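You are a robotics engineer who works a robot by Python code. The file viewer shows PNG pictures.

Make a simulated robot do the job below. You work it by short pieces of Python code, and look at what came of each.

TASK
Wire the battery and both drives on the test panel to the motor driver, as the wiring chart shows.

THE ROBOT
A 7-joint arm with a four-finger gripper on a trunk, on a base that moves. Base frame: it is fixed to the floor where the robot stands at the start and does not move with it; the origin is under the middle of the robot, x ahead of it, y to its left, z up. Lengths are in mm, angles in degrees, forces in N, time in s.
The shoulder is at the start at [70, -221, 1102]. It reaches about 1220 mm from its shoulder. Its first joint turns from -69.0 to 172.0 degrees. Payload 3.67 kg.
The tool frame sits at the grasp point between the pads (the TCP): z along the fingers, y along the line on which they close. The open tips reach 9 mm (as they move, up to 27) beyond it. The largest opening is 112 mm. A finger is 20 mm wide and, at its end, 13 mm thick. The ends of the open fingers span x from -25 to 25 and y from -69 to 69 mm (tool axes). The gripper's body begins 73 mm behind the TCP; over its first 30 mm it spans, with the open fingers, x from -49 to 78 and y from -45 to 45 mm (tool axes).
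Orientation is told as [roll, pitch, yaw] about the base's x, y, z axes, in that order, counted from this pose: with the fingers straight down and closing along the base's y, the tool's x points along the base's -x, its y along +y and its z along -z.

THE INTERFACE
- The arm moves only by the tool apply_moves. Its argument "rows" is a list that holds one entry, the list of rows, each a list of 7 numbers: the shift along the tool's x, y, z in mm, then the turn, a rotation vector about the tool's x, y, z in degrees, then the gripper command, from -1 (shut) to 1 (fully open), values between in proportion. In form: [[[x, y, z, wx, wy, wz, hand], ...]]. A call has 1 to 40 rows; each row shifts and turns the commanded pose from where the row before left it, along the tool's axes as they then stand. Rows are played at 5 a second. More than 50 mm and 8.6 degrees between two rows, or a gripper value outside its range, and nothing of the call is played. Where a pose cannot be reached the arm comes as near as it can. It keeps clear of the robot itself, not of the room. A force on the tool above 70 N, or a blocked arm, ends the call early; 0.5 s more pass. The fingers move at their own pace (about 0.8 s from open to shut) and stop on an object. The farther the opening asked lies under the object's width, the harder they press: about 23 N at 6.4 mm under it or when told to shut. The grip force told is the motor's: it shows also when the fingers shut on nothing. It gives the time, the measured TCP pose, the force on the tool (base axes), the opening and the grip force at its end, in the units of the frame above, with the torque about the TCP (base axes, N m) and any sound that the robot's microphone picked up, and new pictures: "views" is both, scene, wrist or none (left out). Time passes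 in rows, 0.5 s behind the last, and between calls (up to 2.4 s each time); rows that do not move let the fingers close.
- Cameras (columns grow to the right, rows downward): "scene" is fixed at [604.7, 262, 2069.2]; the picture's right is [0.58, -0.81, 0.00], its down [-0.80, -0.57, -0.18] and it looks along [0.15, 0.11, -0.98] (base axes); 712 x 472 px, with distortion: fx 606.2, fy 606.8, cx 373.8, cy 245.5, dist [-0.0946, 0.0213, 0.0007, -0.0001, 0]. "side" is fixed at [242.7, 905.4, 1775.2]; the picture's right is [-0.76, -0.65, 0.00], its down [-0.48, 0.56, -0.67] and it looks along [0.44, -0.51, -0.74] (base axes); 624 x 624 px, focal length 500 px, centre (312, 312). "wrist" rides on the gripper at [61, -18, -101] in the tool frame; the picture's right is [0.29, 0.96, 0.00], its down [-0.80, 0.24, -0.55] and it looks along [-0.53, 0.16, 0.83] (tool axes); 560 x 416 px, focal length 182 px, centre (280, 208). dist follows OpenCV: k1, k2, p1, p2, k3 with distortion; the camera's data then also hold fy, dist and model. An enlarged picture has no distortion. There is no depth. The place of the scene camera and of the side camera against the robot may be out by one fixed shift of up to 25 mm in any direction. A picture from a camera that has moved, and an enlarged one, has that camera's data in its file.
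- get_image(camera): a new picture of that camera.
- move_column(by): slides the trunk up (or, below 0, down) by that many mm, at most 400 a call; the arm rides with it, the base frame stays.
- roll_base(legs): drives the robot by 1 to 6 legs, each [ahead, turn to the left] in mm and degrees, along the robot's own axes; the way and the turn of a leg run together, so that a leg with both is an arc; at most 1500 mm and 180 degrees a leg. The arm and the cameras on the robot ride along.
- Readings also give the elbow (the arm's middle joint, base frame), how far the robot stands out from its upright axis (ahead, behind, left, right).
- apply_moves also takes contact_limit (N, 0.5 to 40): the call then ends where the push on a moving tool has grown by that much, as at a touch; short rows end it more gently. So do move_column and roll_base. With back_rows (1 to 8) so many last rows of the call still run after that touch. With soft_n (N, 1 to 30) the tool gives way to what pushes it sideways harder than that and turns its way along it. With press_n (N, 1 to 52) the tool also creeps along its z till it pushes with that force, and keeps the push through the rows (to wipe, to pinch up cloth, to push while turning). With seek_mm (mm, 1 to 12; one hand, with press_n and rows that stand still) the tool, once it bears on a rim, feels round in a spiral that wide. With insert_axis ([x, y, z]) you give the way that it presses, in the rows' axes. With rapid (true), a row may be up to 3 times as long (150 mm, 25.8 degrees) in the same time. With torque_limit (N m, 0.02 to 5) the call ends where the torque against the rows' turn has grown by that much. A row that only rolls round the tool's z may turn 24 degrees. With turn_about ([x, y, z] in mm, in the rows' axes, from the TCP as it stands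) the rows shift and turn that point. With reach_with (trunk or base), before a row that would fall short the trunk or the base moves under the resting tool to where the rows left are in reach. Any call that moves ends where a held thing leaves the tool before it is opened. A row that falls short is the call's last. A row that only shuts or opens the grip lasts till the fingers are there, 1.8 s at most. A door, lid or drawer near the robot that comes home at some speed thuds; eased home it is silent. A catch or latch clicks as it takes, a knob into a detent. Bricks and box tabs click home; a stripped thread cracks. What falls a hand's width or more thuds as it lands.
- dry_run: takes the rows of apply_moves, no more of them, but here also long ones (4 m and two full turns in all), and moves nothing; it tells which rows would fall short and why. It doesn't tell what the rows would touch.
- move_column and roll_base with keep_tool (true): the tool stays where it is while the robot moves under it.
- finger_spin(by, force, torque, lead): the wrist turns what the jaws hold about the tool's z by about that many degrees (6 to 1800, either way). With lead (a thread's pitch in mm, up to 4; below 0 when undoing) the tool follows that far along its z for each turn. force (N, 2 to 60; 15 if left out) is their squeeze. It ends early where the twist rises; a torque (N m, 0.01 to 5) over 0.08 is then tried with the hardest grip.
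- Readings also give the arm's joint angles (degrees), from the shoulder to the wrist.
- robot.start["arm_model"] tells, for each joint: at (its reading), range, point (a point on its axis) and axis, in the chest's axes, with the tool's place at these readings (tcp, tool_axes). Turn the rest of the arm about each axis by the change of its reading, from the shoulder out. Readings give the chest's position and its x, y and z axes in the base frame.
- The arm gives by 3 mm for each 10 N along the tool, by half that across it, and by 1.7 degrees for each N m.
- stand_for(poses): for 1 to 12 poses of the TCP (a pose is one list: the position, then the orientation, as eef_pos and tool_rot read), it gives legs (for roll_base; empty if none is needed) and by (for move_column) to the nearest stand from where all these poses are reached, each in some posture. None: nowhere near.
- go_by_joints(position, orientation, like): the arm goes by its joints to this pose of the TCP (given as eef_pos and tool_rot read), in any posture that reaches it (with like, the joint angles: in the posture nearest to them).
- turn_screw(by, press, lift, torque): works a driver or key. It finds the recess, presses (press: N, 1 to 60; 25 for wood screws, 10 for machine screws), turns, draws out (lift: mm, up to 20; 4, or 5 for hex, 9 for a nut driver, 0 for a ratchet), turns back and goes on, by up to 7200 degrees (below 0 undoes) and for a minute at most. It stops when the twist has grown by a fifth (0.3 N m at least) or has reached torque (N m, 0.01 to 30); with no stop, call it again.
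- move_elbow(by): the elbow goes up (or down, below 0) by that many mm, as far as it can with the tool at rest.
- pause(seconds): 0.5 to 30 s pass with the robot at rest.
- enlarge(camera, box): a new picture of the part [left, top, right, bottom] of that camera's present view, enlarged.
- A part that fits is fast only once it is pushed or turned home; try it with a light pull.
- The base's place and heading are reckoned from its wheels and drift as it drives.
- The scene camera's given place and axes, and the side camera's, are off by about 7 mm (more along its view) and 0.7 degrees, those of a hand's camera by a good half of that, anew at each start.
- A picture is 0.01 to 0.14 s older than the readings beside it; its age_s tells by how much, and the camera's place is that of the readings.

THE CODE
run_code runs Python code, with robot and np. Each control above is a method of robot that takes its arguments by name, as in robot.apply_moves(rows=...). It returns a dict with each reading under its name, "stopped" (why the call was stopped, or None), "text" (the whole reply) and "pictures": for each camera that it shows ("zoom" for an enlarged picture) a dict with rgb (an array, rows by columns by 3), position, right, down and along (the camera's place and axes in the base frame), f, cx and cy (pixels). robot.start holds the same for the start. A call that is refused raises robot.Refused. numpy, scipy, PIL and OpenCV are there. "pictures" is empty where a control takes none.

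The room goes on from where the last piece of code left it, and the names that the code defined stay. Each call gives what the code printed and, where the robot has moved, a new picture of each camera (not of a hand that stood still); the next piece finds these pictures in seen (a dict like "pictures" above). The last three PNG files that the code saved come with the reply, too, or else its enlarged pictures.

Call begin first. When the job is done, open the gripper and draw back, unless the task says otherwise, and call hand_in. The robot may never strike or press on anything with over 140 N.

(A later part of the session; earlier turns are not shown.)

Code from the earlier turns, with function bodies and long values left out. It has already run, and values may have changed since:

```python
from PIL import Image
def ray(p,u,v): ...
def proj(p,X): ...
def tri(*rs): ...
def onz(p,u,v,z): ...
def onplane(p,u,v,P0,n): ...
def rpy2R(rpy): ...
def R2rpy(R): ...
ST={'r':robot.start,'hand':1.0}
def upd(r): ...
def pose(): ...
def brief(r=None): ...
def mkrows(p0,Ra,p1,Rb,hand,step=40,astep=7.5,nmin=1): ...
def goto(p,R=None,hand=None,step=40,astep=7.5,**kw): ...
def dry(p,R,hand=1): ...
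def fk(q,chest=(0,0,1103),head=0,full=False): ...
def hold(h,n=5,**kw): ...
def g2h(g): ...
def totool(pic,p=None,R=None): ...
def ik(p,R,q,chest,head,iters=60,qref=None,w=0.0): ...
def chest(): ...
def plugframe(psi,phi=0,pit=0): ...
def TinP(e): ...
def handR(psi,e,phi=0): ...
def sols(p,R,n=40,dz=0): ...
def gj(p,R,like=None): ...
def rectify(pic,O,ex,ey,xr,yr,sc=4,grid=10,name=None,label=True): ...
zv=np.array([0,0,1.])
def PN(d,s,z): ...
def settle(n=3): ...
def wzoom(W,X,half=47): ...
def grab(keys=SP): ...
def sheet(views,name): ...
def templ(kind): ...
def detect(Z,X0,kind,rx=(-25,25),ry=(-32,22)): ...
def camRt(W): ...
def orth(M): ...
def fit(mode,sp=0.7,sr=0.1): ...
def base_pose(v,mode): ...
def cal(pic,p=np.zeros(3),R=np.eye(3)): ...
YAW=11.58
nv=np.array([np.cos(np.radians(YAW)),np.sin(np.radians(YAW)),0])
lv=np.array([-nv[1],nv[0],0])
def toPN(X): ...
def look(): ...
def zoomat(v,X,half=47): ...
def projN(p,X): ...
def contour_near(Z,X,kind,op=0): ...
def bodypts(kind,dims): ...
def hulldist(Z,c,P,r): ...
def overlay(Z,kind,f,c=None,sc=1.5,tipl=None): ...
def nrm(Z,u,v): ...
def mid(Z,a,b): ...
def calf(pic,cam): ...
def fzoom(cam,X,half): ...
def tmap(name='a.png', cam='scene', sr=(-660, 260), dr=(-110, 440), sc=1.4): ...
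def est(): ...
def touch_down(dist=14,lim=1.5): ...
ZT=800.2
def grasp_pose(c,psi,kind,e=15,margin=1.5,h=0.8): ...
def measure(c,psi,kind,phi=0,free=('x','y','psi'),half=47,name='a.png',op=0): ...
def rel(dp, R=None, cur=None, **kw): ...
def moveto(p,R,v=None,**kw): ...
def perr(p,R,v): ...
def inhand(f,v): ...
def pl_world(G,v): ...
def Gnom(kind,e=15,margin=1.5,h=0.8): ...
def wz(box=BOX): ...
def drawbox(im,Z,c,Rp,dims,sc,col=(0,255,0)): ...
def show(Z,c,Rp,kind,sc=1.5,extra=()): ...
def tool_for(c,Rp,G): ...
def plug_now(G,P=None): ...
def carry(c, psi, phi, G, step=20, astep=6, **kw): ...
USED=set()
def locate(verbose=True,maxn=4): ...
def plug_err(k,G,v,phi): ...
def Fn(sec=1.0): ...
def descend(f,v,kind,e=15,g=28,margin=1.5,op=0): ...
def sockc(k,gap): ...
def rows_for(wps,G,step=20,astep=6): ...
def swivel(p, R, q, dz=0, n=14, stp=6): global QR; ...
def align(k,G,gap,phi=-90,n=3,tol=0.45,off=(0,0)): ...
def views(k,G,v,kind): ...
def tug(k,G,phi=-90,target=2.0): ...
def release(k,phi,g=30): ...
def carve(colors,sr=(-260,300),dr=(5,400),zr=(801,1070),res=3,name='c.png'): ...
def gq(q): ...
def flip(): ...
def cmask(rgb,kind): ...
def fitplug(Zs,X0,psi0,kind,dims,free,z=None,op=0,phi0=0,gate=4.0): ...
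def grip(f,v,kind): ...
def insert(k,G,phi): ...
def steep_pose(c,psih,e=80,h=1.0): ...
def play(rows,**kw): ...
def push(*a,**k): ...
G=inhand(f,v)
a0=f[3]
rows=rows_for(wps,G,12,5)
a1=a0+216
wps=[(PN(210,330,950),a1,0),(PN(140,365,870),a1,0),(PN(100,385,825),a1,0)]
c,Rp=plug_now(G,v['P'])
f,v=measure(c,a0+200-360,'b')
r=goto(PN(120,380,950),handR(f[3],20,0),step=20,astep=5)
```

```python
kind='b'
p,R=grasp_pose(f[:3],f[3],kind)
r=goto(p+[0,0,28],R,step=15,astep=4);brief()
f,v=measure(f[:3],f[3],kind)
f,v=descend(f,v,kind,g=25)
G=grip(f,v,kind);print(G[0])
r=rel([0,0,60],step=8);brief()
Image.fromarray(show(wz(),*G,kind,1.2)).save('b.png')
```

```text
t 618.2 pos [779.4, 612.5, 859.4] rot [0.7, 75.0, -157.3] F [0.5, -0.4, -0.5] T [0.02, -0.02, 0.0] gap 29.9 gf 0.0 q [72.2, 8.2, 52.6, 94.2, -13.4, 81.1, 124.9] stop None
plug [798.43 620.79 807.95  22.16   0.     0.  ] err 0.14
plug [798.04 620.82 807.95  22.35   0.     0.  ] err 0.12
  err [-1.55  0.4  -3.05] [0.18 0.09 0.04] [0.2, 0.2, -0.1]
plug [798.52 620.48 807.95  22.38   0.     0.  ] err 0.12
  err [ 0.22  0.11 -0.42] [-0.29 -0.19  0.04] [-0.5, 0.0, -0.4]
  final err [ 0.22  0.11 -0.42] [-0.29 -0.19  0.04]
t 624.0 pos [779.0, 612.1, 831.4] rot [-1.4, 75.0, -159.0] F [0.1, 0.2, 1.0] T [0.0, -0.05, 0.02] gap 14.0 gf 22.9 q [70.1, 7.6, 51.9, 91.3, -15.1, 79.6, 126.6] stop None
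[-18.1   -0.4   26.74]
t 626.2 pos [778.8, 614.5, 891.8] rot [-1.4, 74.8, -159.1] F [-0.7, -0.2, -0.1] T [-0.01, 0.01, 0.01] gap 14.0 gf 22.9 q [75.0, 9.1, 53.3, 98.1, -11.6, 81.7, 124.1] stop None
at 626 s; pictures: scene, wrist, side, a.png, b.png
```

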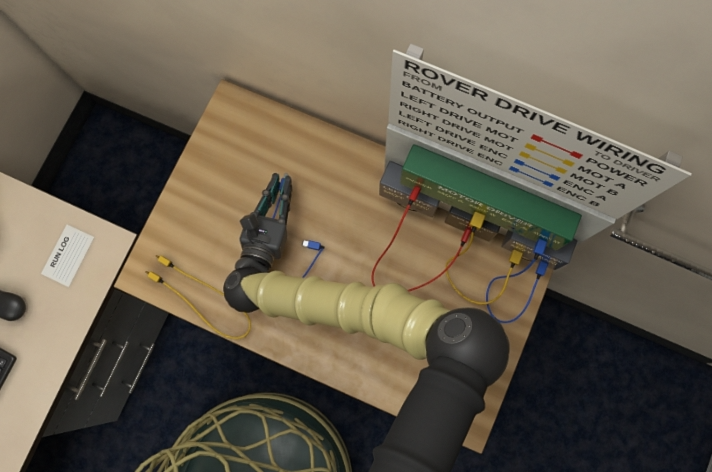

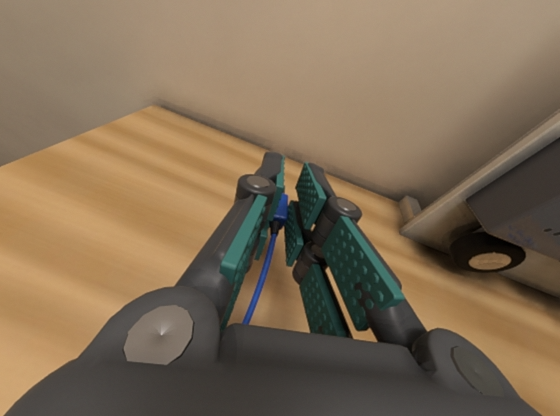

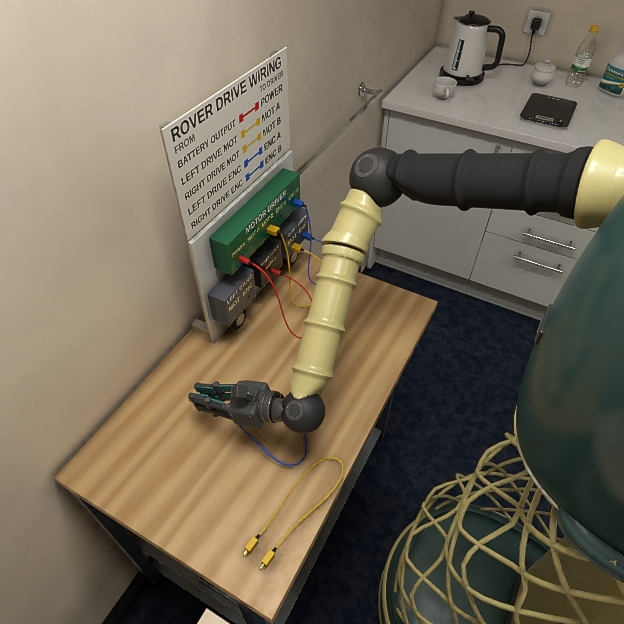

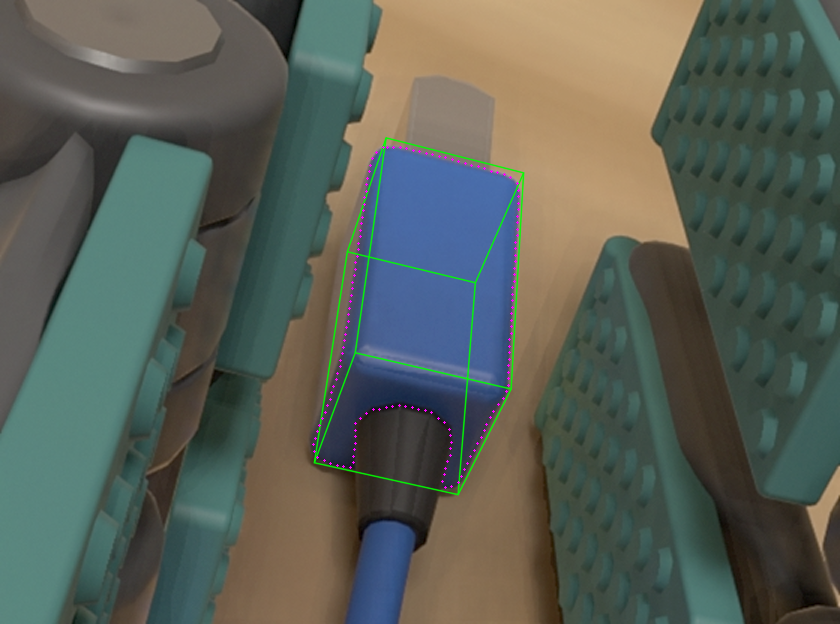

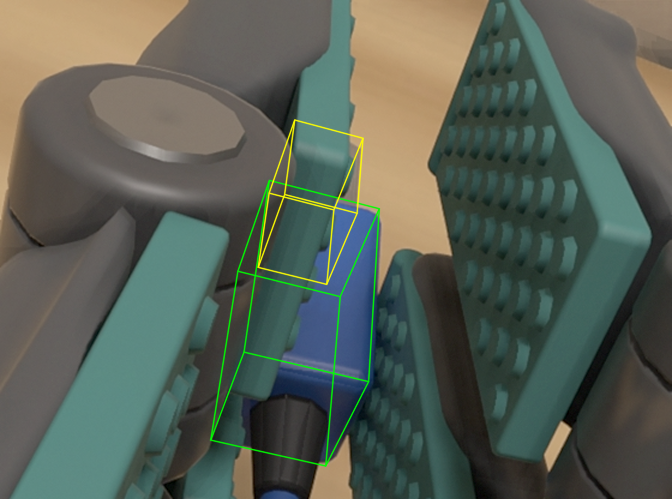

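```python
wps=[(PN(70,330,940),YAW+20,-25),(PN(60,240,935),YAW+12,-75),(PN(40,185,910),YAW,-90)]
rows=rows_for(wps,G,10,4);print(len(rows),robot.dry_run(rows=[rows[:40]])['text'])
r=play(rows);brief();print(toPN(r['elbow']))
v=locate();plug_err('LE',G,v,-90)
Image.fromarray(fzoom('side',PN(150,230,860),120)['rgb']).save('a.png')
Image.fromarray(fzoom('scene',PN(150,230,860),130)['rgb']).save('b.png')
```

```text
30 every row is in reach
t 632.7 pos [826.5, 443.7, 911.3] rot [89.9, -0.3, -93.5] F [0.2, -0.3, 0.6] T [0.0, 0.02, 0.03] gap 14.0 gf 22.5 q [86.6, -1.0, 28.4, 97.6, 12.7, 107.7, 64.7] stop None
[ 220.21   37.64 1330.8 ]
  located by [] corr [0. 0. 0.] cost 0.0
  tip(d,s,z) [14.33 75.75  0.6 ] front [27.33 75.74  0.62] ang(n,l,z) [-0.11  0.12  0.03] F(n,l,z) [-0.73 -0.06 -0.8 ]
at 633 s; pictures: scene, wrist, side, a.png, b.png
```

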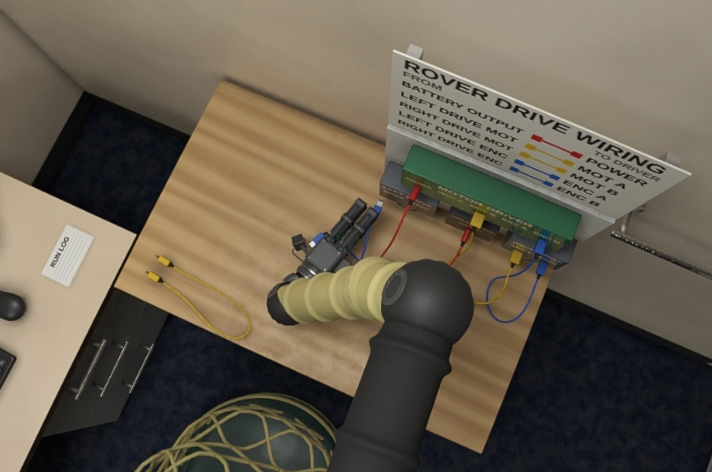

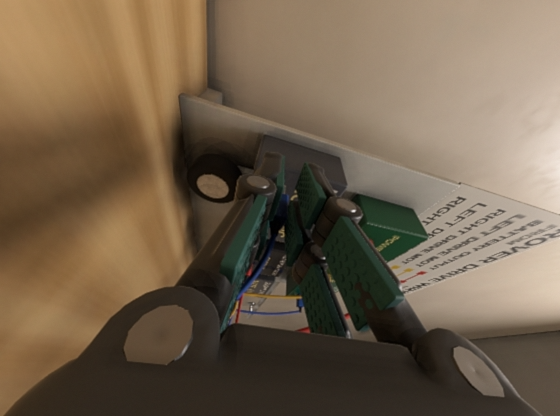

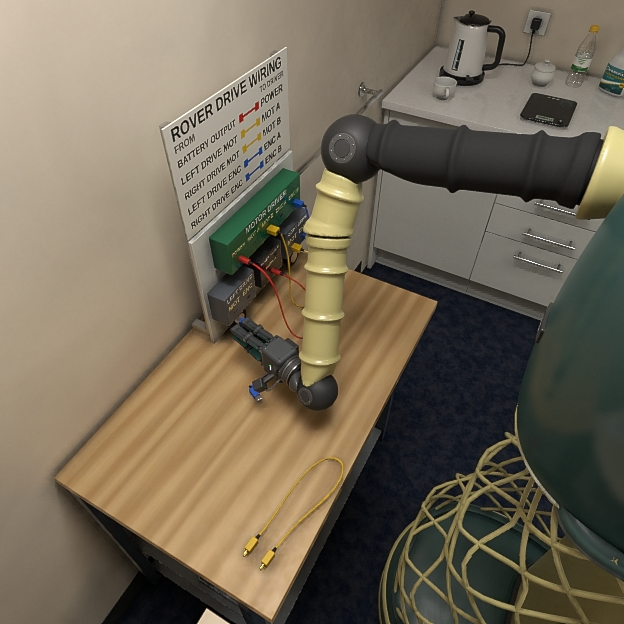

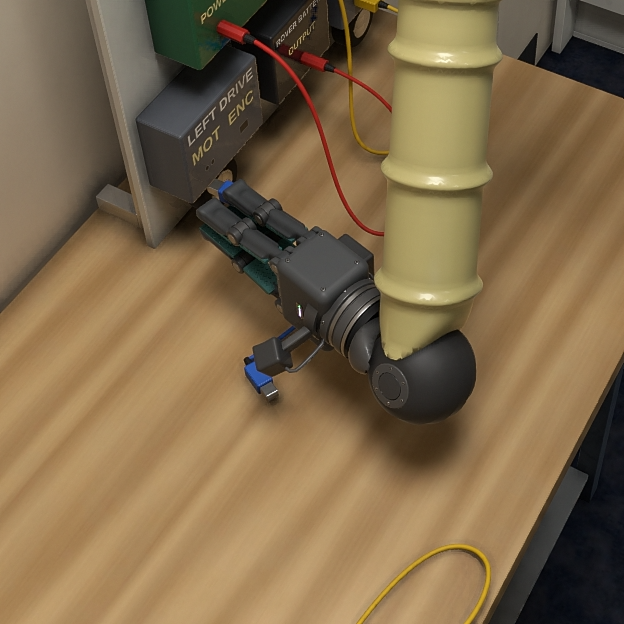

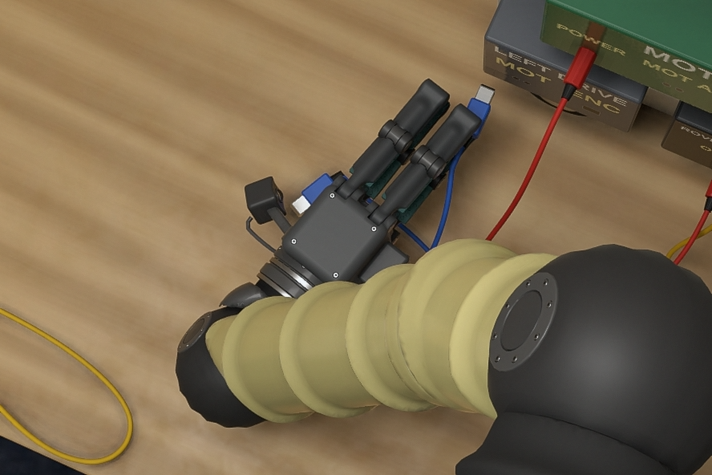

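```python
r=play(rows_for([(PN(34,170,910),YAW,-90),(sockc('LE',20.5),YAW,-90)],G,5,4),contact_limit=3.5);brief()
v=align('LE',G,16.5,-90);brief()
views('LE',G,v,kind)
```

```text
t 636.8 pos [848.1, 372.2, 910.3] rot [90.2, 0.2, -93.5] F [0.0, 0.0, -0.2] T [0.01, 0.01, 0.02] gap 14.0 gf 22.3 q [88.9, 3.7, 24.0, 101.1, 9.8, 106.6, 68.7] stop None
  tip(d,s,z) [7.48 1.73 0.23] front [20.48  1.73  0.15] ang(n,l,z) [ 0.15 -0.34 -0.01] F(n,l,z) [ 1.27 -0.77 -1.2 ]
  tip(d,s,z) [ 3.59 -1.32  0.24] front [16.59 -1.31  0.26] ang(n,l,z) [-0.05  0.09 -0.04] F(n,l,z) [-0.53 -0.1  -0.4 ]
  tip(d,s,z) [ 3.64 -0.66 -0.02] front [16.64 -0.65 -0.  ] ang(n,l,z) [-0.06  0.07 -0.  ] F(n,l,z) [-0.53 -0.1  -0.3 ]
  tip(d,s,z) [ 3.52 -0.5  -0.3 ] front [16.52 -0.5  -0.28] ang(n,l,z) [-0.06  0.08  0.01] F(n,l,z) [-1.   0.1 -0.8]
t 640.9 pos [853.1, 371.0, 910.4] rot [89.9, -0.1, -93.5] F [-1.0, -0.1, -0.8] T [0.03, -0.03, -0.01] gap 14.0 gf 23.2 q [89.1, 3.8, 24.0, 100.8, 9.9, 105.8, 68.3] stop None
at 641 s; pictures: scene, wrist, side, a.png, b.png, c.png
```

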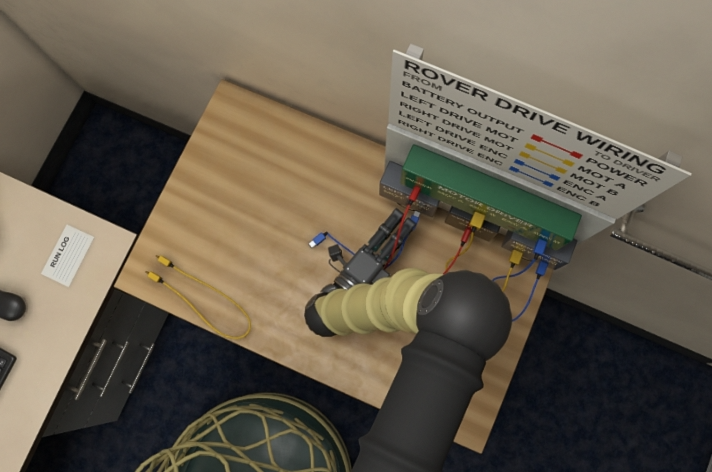

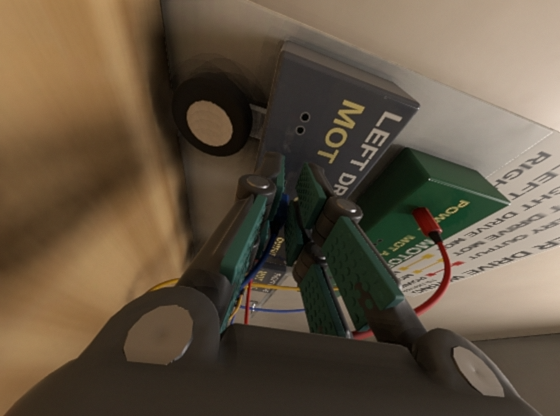

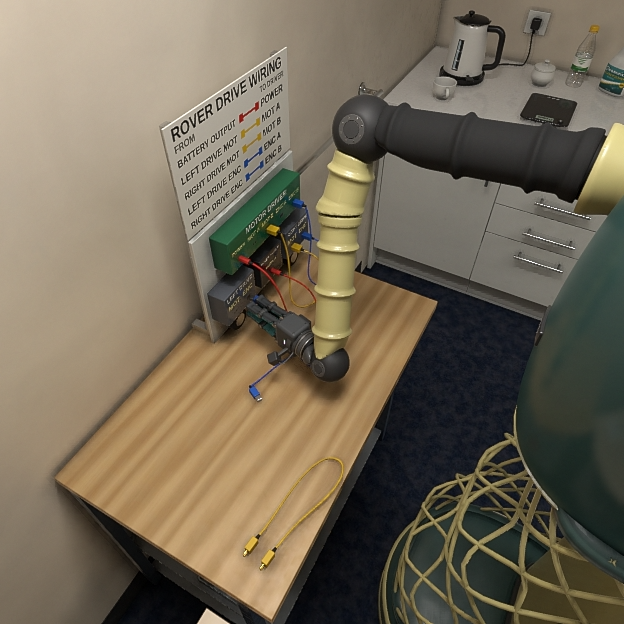

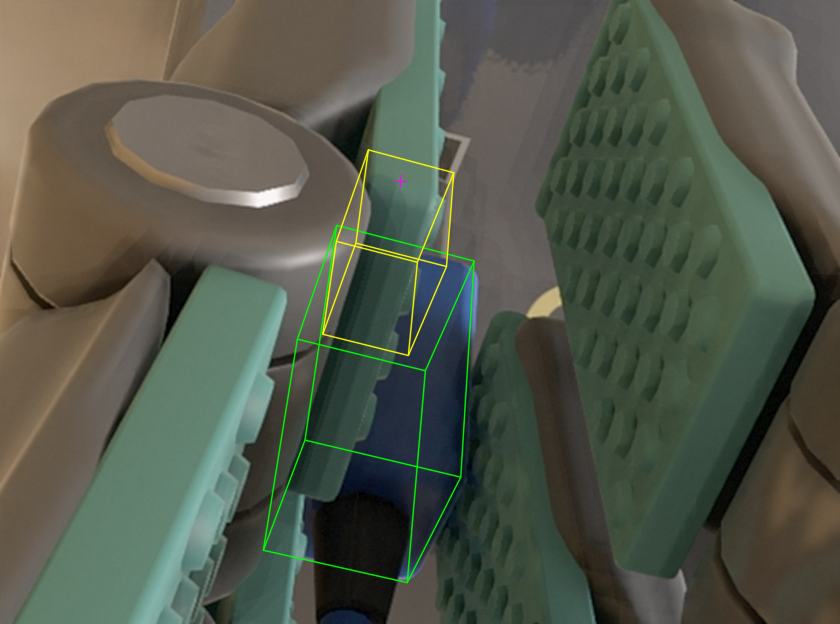

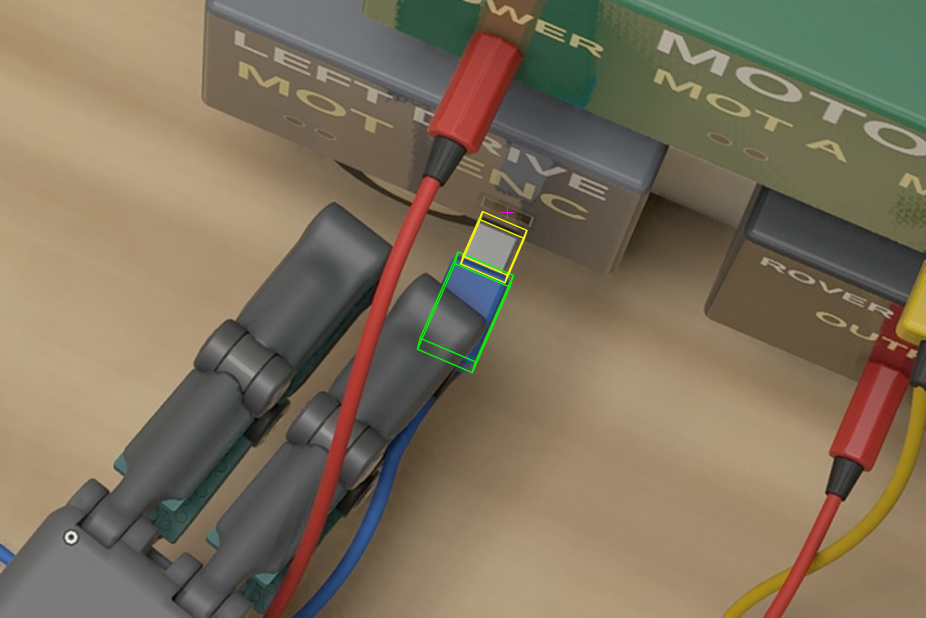

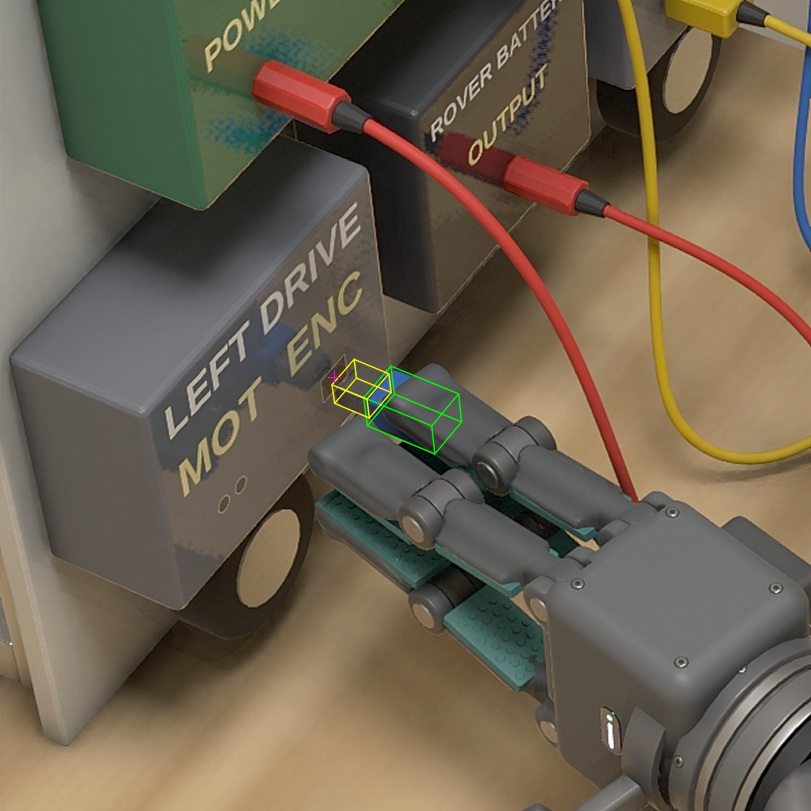

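```python
ok,v=insert('LE',G,-90);print(ok);brief()
views('LE',G,v,kind)
```

```text
tip(d,s,z) [ 3.66 -0.64 -0.04] front [16.66 -0.64 -0.02] ang(n,l,z) [-0.06  0.07  0.  ] F(n,l,z) [ 0.71 -0.04 -0.4 ]
  F [-4.   -0.61  0.5 ] T [ 0.02  0.02 -0.22] []
  tip(d,s,z) [-4.72 -0.42 -0.03] front [ 8.28 -0.33 -0.01] ang(n,l,z) [-0.12  0.1  -0.42] F(n,l,z) [-4.03 -1.22  1.  ]
   >> heard: snap
  F [-9.51 -3.05 -0.9 ] T [ 0.    0.   -0.38] ['heard: snap']
  tip(d,s,z) [-13.76  -0.7   -0.41] front [-0.76 -0.53 -0.39] ang(n,l,z) [-0.07  0.1  -0.77] F(n,l,z) [-10.2   -3.93   0.6 ]
True
t 647.6 pos [870.3, 376.1, 910.6] rot [89.9, -0.1, -94.3] F [-9.2, -5.9, 0.6] T [0.01, -0.04, -0.41] gap 14.0 gf 22.8 q [89.0, 3.8, 24.5, 98.4, 10.4, 103.9, 67.5] stop None
at 648 s; pictures: scene, wrist, side, a.png, b.png, c.png
```

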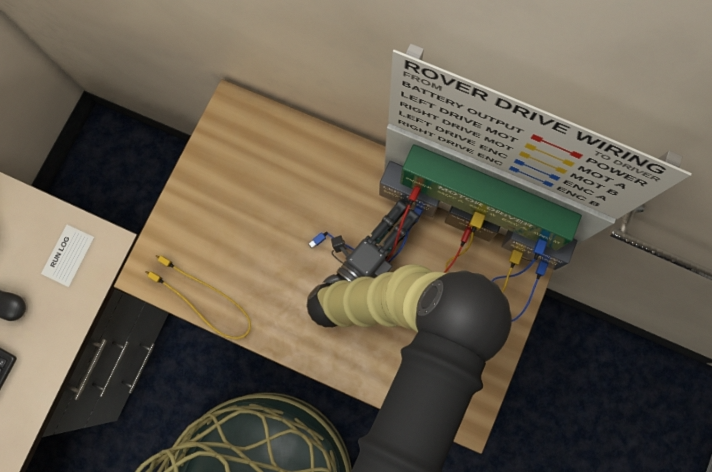

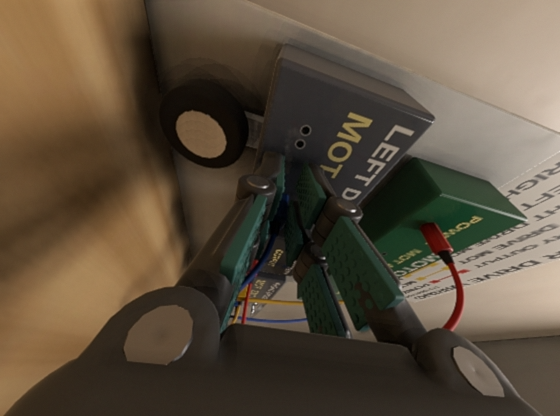

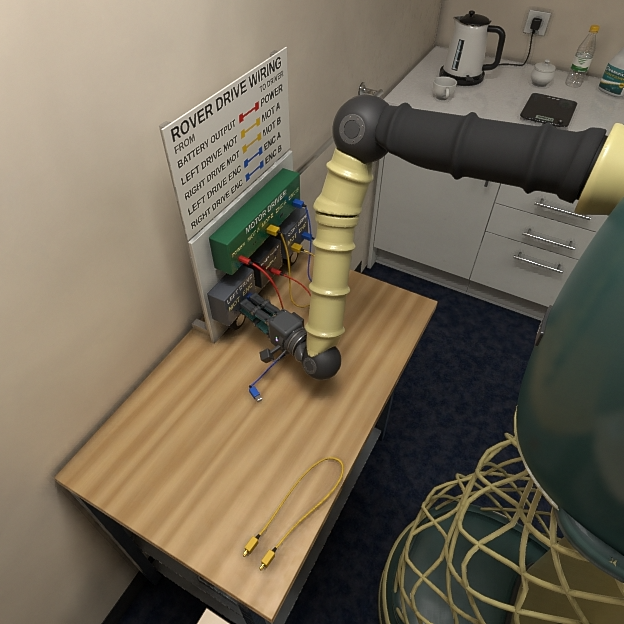

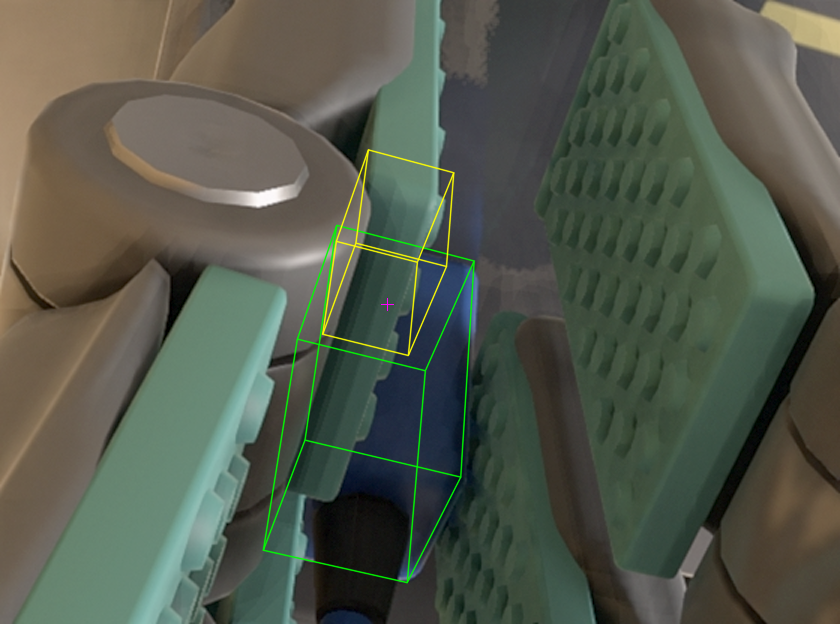

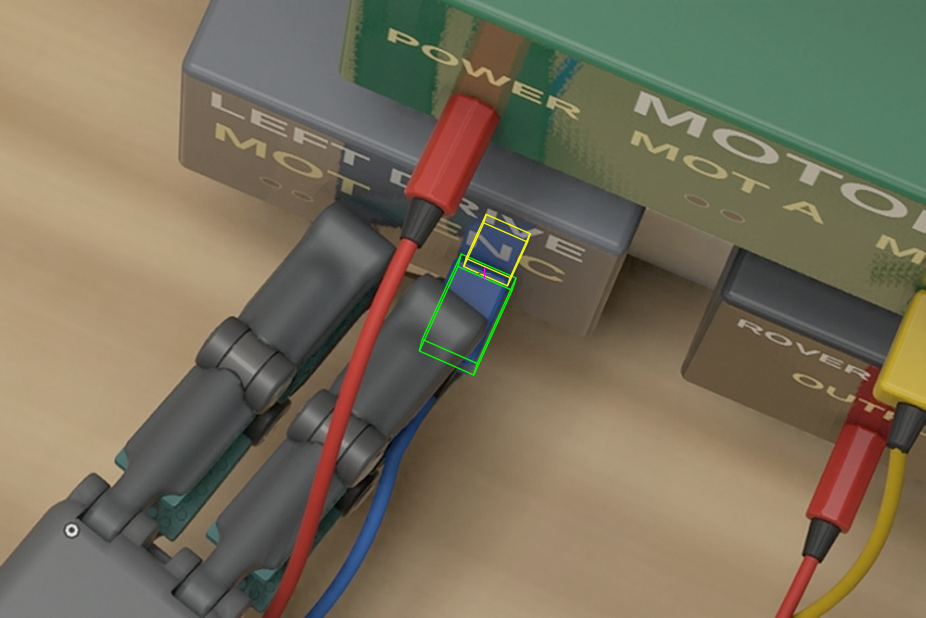

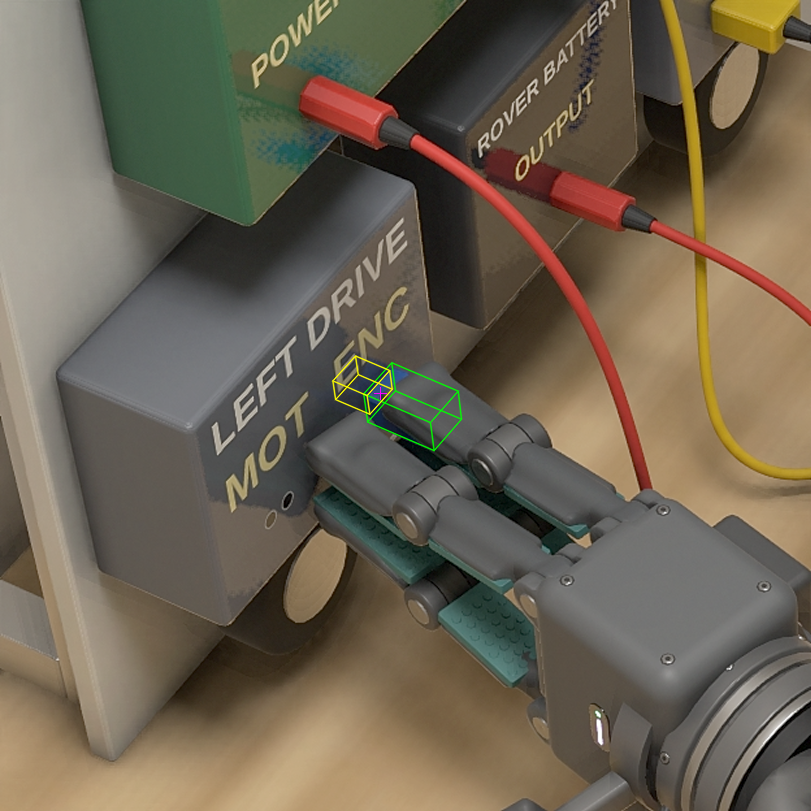

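```python
tug('LE',G,-90)
hold(g2h(27),3);USED.add('LE')
rel(-nv*8,step=6,contact_limit=6)
rel(-nv*8+lv*40,step=8,contact_limit=5)
rel(lv*40+zv*15,step=10,contact_limit=5);brief()
r=goto(PN(110,230,1080),handR(YAW+15,15,-60),step=20,astep=5);brief()
r=goto(PN(170,60,1130),handR(YAW+20,20,-30),step=25,astep=6);brief()
r=goto(PN(190,-230,1130),handR(YAW+10,20,0),step=25,astep=6);brief()
tmap('a.png')
Image.fromarray(fzoom('side',PN(120,150,880),100)['rgb']).save('b.png')
Image.fromarray(fzoom('scene',PN(120,150,880),110)['rgb']).save('c.png')
```

```text
F0 [-10.02  -4.07   0.4 ]
  F [-5.11 -2.53 -1.6 ]
  F [-0.74 -2.09 -1.7 ]
  F [-0.14 -4.67 -0.1 ]
  F [ 1.2  -3.61 -0.6 ]
  F [ 2.03 -3.07 -0.3 ]
  tip(d,s,z) [-13.88   0.18  -0.07] front [-0.88  0.23 -0.05] ang(n,l,z) [-0.06  0.08 -0.22] F(n,l,z) [ 1.75 -3.42 -0.3 ]
t 663.6 pos [837.1, 452.8, 925.8] rot [90.0, -0.1, -93.7] F [-0.5, 0.3, 0.5] T [0.0, 0.01, -0.04] gap 27.3 gf 0.0 q [88.5, -1.0, 29.2, 98.2, 13.6, 106.8, 63.9] stop None
t 665.9 pos [773.6, 453.2, 1079.8] rot [81.7, 28.9, -80.0] F [0.7, -0.9, -0.5] T [-0.02, -0.03, -0.01] gap 27.3 gf 0.0 q [102.6, 11.7, 36.2, 123.7, 0.4, 99.2, 81.1] stop None
t 668.6 pos [748.4, 279.1, 1129.5] rot [59.1, 54.7, -94.8] F [0.3, -0.4, -0.1] T [0.0, 0.0, 0.02] gap 27.3 gf 0.2 q [114.2, 41.5, 27.9, 140.4, -13.9, 77.8, 99.2] stop None
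t 672.4 pos [787.7, -10.7, 1129.1] rot [0.4, 70.1, -158.1] F [0.4, -0.3, 0.8] T [-0.02, 0.0, 0.02] gap 27.3 gf 0.0 q [167.5, 72.2, -26.8, 131.4, -39.9, 35.8, 133.7] stop None
at 672 s; pictures: scene, wrist, side, a.png, b.png, c.png
```

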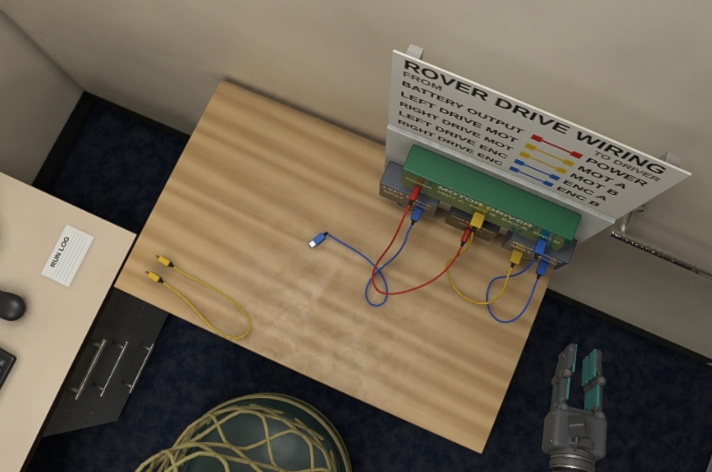

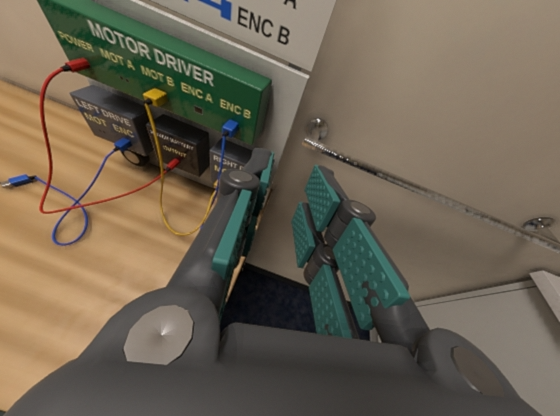

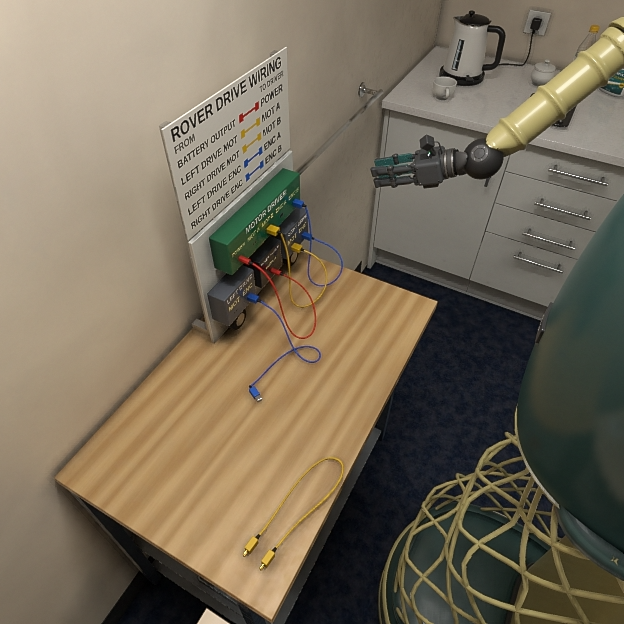

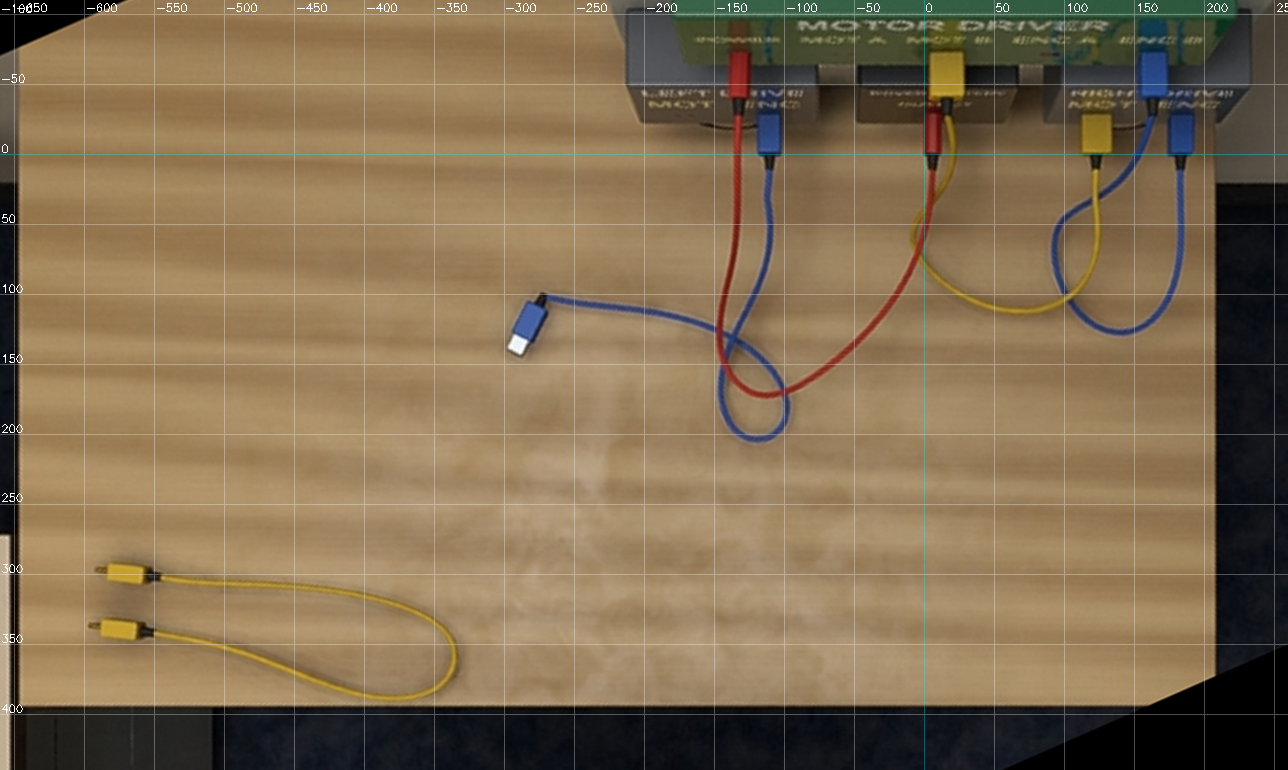

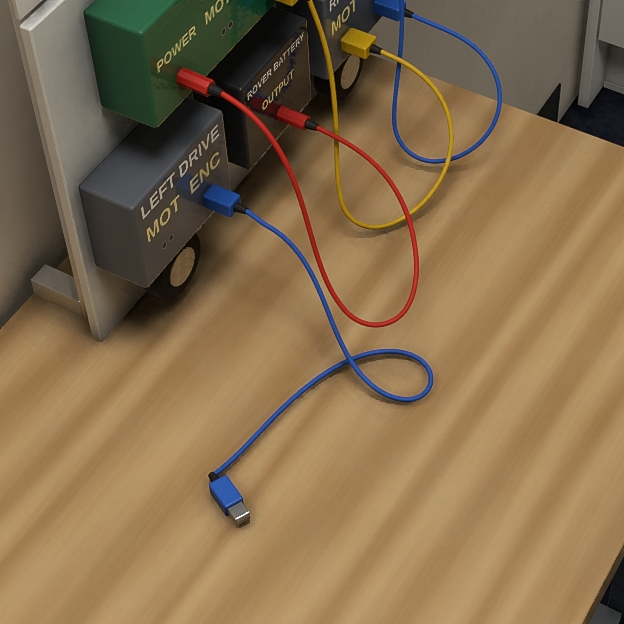

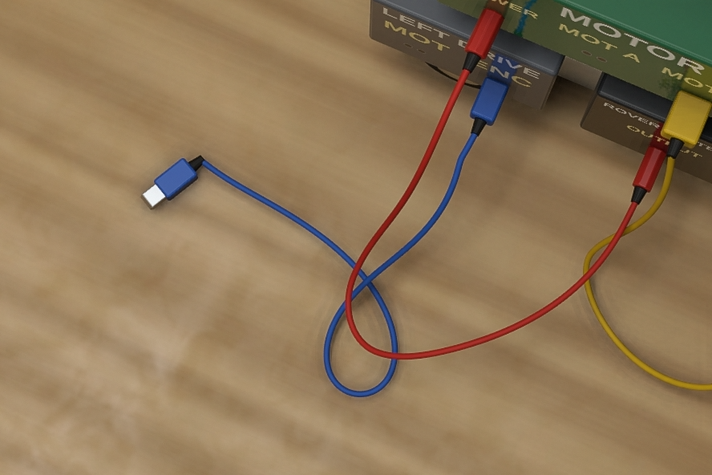

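```python
r=goto(PN(160,0,1140),handR(YAW+15,20,0),hand=g2h(34),step=25,astep=5);brief()
r=upd(robot.move_elbow(by=-200));brief()
r=goto(PN(170,280,1100),handR(YAW+30,35,0),step=25,astep=5);brief()
r=goto(PN(160,330,1000),handR(YAW+60,80,0),step=25,astep=6);brief()
kind='bf';c=PN(119,282,ZT+6.4);psi=YAW+155
p,R=steep_pose(c,psi,85)
r=goto(PN(130,300,960),R,step=25,astep=7);brief()
r=goto(p+[0,0,40],R,step=20,astep=5);brief();print(toPN(r['elbow']))
f,v=measure(c,psi,kind)
```

```text
t 675.0 pos [772.1, 221.5, 1140.5] rot [0.3, 69.7, -153.3] F [-0.8, -0.8, -0.2] T [0.02, -0.04, -0.02] gap 34.1 gf 0.0 q [124.2, 51.2, 19.5, 138.8, -19.3, 59.5, 128.6] stop None
t 677.6 pos [772.5, 222.7, 1142.4] rot [-0.1, 70.0, -153.1] F [0.6, -0.9, 0.0] T [0.01, -0.03, 0.03] gap 34.1 gf 0.2 q [98.6, 71.0, 56.6, 140.0, -6.5, 52.3, 97.9] stop None
t 681.1 pos [705.8, 494.0, 1097.9] rot [-0.2, 55.0, -139.0] F [0.1, -0.8, 0.2] T [0.0, 0.0, 0.02] gap 34.1 gf 0.0 q [95.8, 34.0, 62.2, 132.3, 15.9, 61.6, 97.3] stop None
t 683.4 pos [707.0, 544.9, 1001.1] rot [-0.2, 9.9, -108.2] F [-0.5, -1.6, 0.5] T [0.01, -0.03, -0.01] gap 34.1 gf 0.0 q [109.7, 10.7, 47.0, 107.7, 94.1, 39.1, 29.3] stop None
t 686.7 pos [740.8, 520.6, 959.2] rot [-0.2, 4.8, -13.6] F [-0.1, -1.5, 0.0] T [0.01, -0.03, 0.0] gap 34.1 gf 0.0 q [99.4, 14.1, 53.4, 97.6, 101.6, 54.2, -79.9] stop None
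t 688.8 pos [744.3, 507.0, 868.3] rot [-0.2, 4.8, -13.6] F [0.6, 0.3, -0.5] T [0.01, 0.0, 0.03] gap 34.1 gf 0.1 q [92.8, 12.9, 50.1, 93.0, 97.2, 49.8, -80.3] stop None
[ 224.8   -76.46 1391.4 ]
plug [755.98 504.97 806.6  164.57   0.     0.  ] err 0.13
at 689 s; pictures: scene, wrist, side, a.png
```

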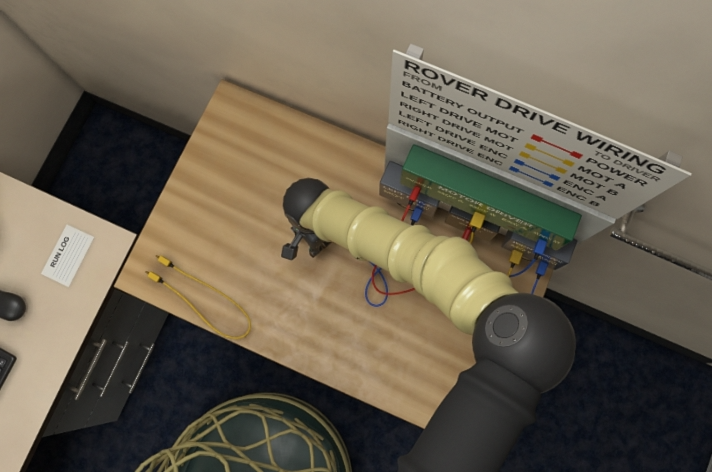

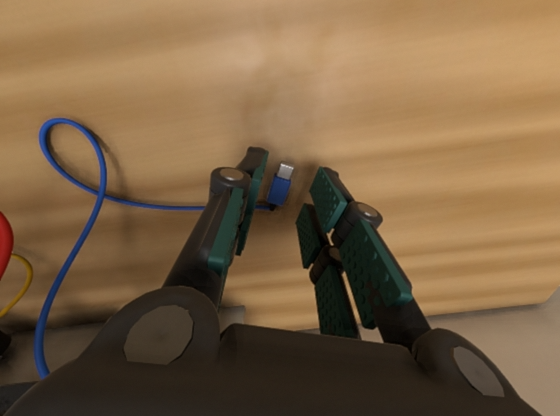

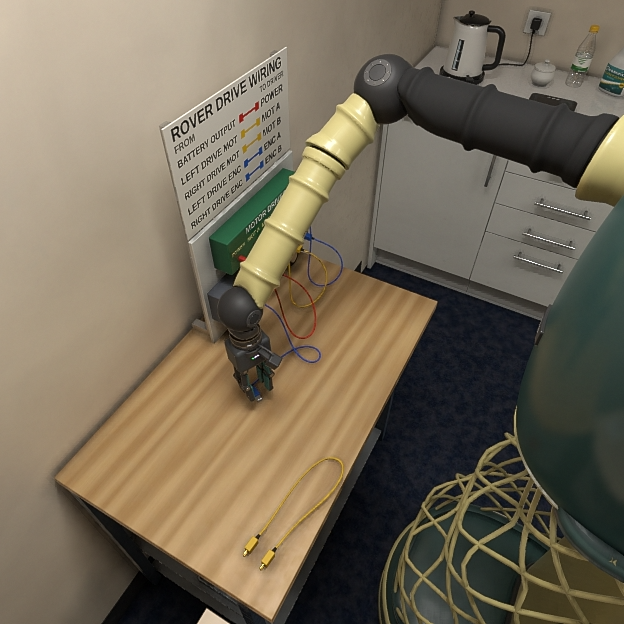

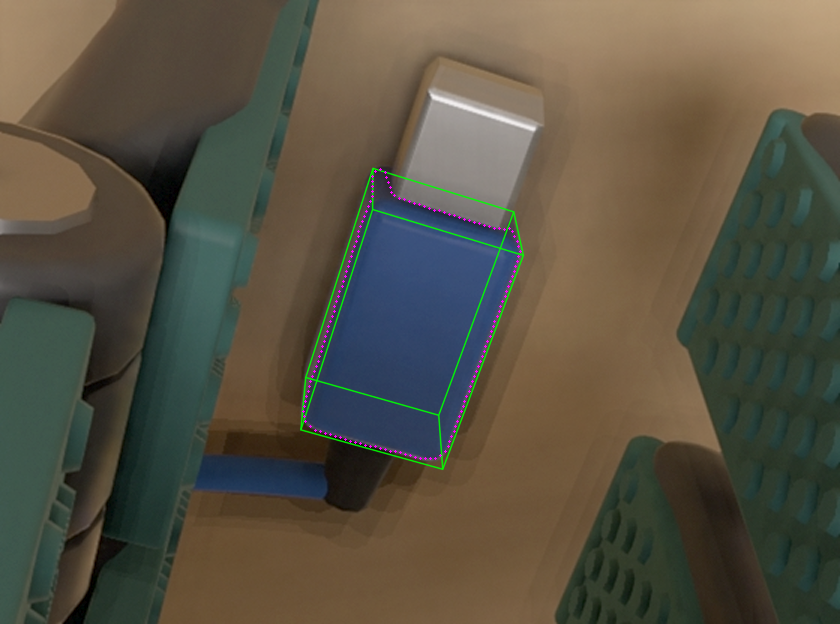

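```python
sh=plugframe(f[3])[:,0]*4
p,R=steep_pose(f[:3]+sh,f[3],85,h=1.5)
r=moveto(p+[0,0,5],R,v,step=8,hand=g2h(28));f,v=measure(f[:3],f[3],kind)
p,R=steep_pose(f[:3]+sh,f[3],85,h=1.5)
r=moveto(p,R,v,step=2,contact_limit=3);f,v=measure(f[:3],f[3],kind);print(perr(p,R,v))
G=inhand(f,v);G[0][1]=-0.4
hold(g2h(20),2);hold(-1,4);brief()
r=play(rows_for([(f[:3]+[0,0,20],f[3],0),(PN(180,340,830),YAW+120,0),(PN(230,380,830),YAW+115,0)],G,5,4),contact_limit=2.5);brief()
Image.fromarray(fzoom('side',PN(150,250,850),110)['rgb']).save('b.png')
```

```text
plug [755.01 504.67 806.6  164.65   0.     0.  ] err 0.16
plug [755.26 505.41 806.6  164.24   0.     0.  ] err 0.13
(array([-0.09, -1.1 , -1.  ]), array([-0.21,  0.05,  0.06]))
t 695.2 pos [739.1, 511.0, 831.5] rot [0.2, 5.0, -15.5] F [0.2, 0.4, 0.1] T [0.04, 0.04, -0.01] gap 16.3 gf 22.9 q [90.0, 11.9, 49.2, 90.8, 95.7, 47.8, -78.6] stop None
t 702.5 pos [617.8, 590.2, 854.9] rot [0.4, 4.9, -52.6] F [0.2, 0.4, 0.5] T [0.0, 0.01, 0.03] gap 16.3 gf 22.6 q [92.8, 2.9, 48.9, 100.4, 86.2, 44.5, -18.8] stop None
at 702 s; pictures: scene, wrist, side, a.png, b.png
```

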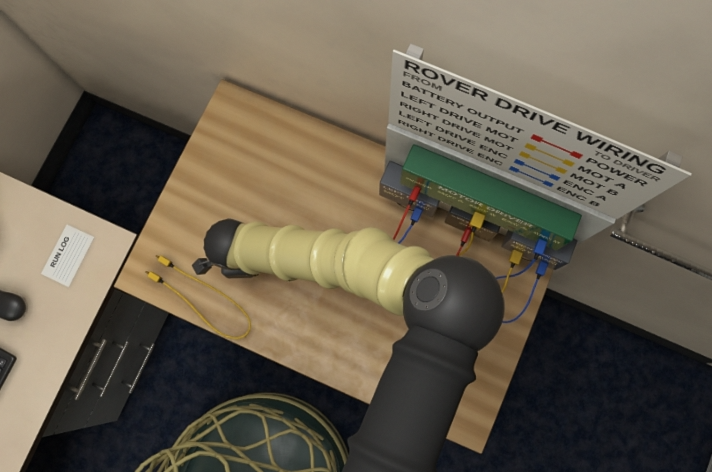

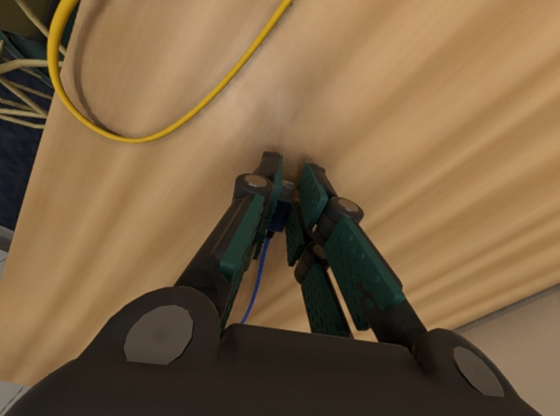

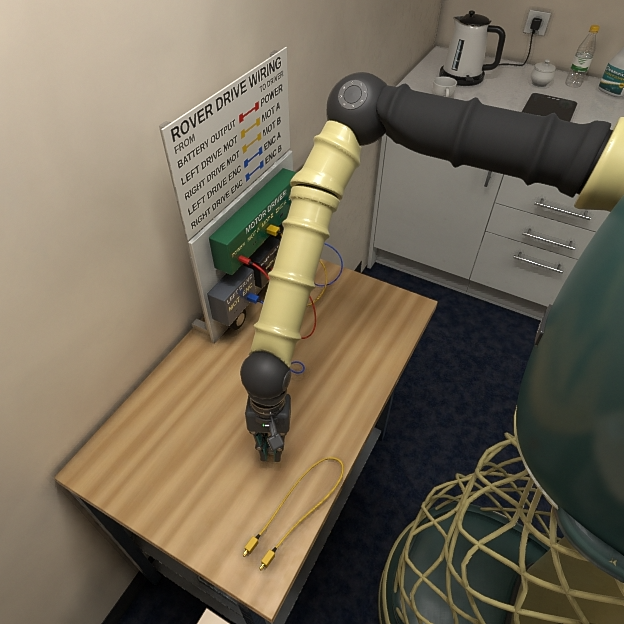

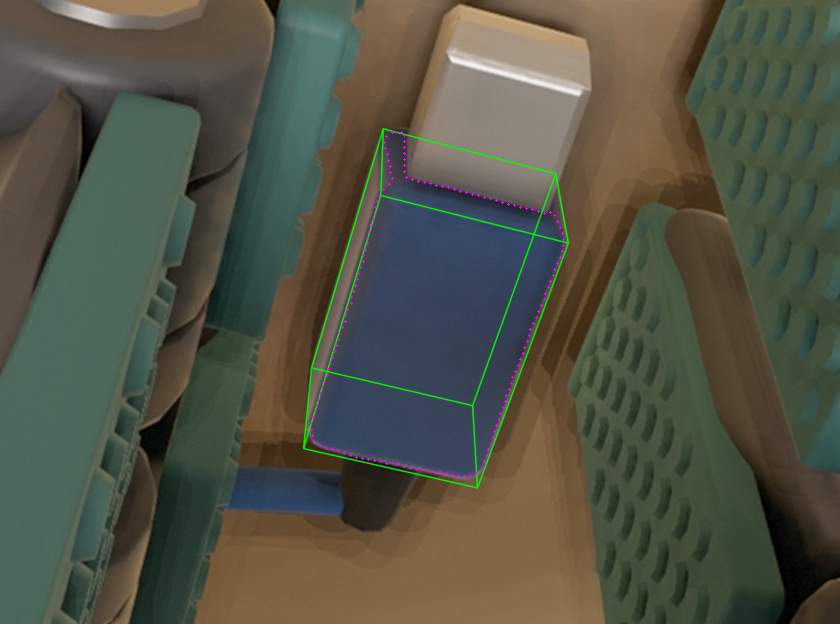

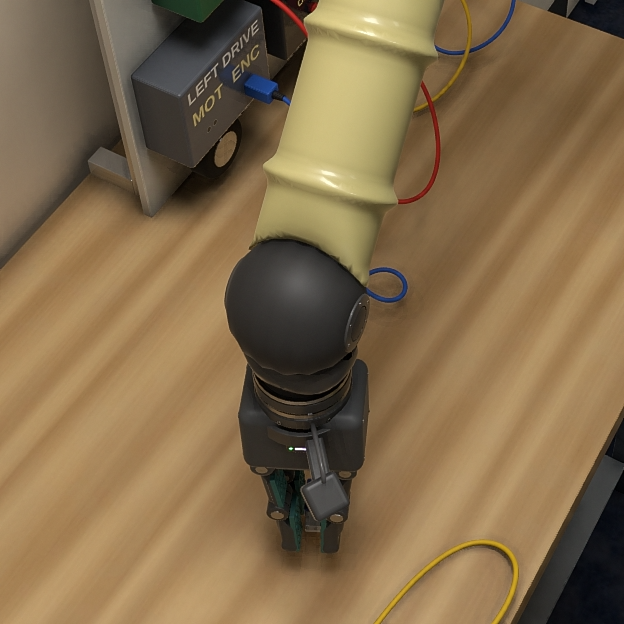

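```python
import inspect
P=pose()
print(P)
```

```text
(array([617.8, 590.2, 854.9]), array([[-0.61,  0.79, -0.05],
       [ 0.79,  0.61,  0.07],
       [ 0.09,  0.01, -1.  ]]))
at 702 s; pictures: none, as the robot has not moved
```

```python
c,Rp=plug_now(G);print(toPN(c))
Z=fzoom('side',PN(180,260,830),130);Image.fromarray(Z['rgb']).save('a.png')
Z=fzoom('scene',PN(180,260,830),170);Image.fromarray(Z['rgb']).save('b.png')
Image.fromarray(robot.get_image(camera='wrist')['pictures']['wrist']['rgb']).save('c.png')
```

```text
[229.4  376.88 830.46]
at 702 s; pictures: a.png, b.png, c.png
```

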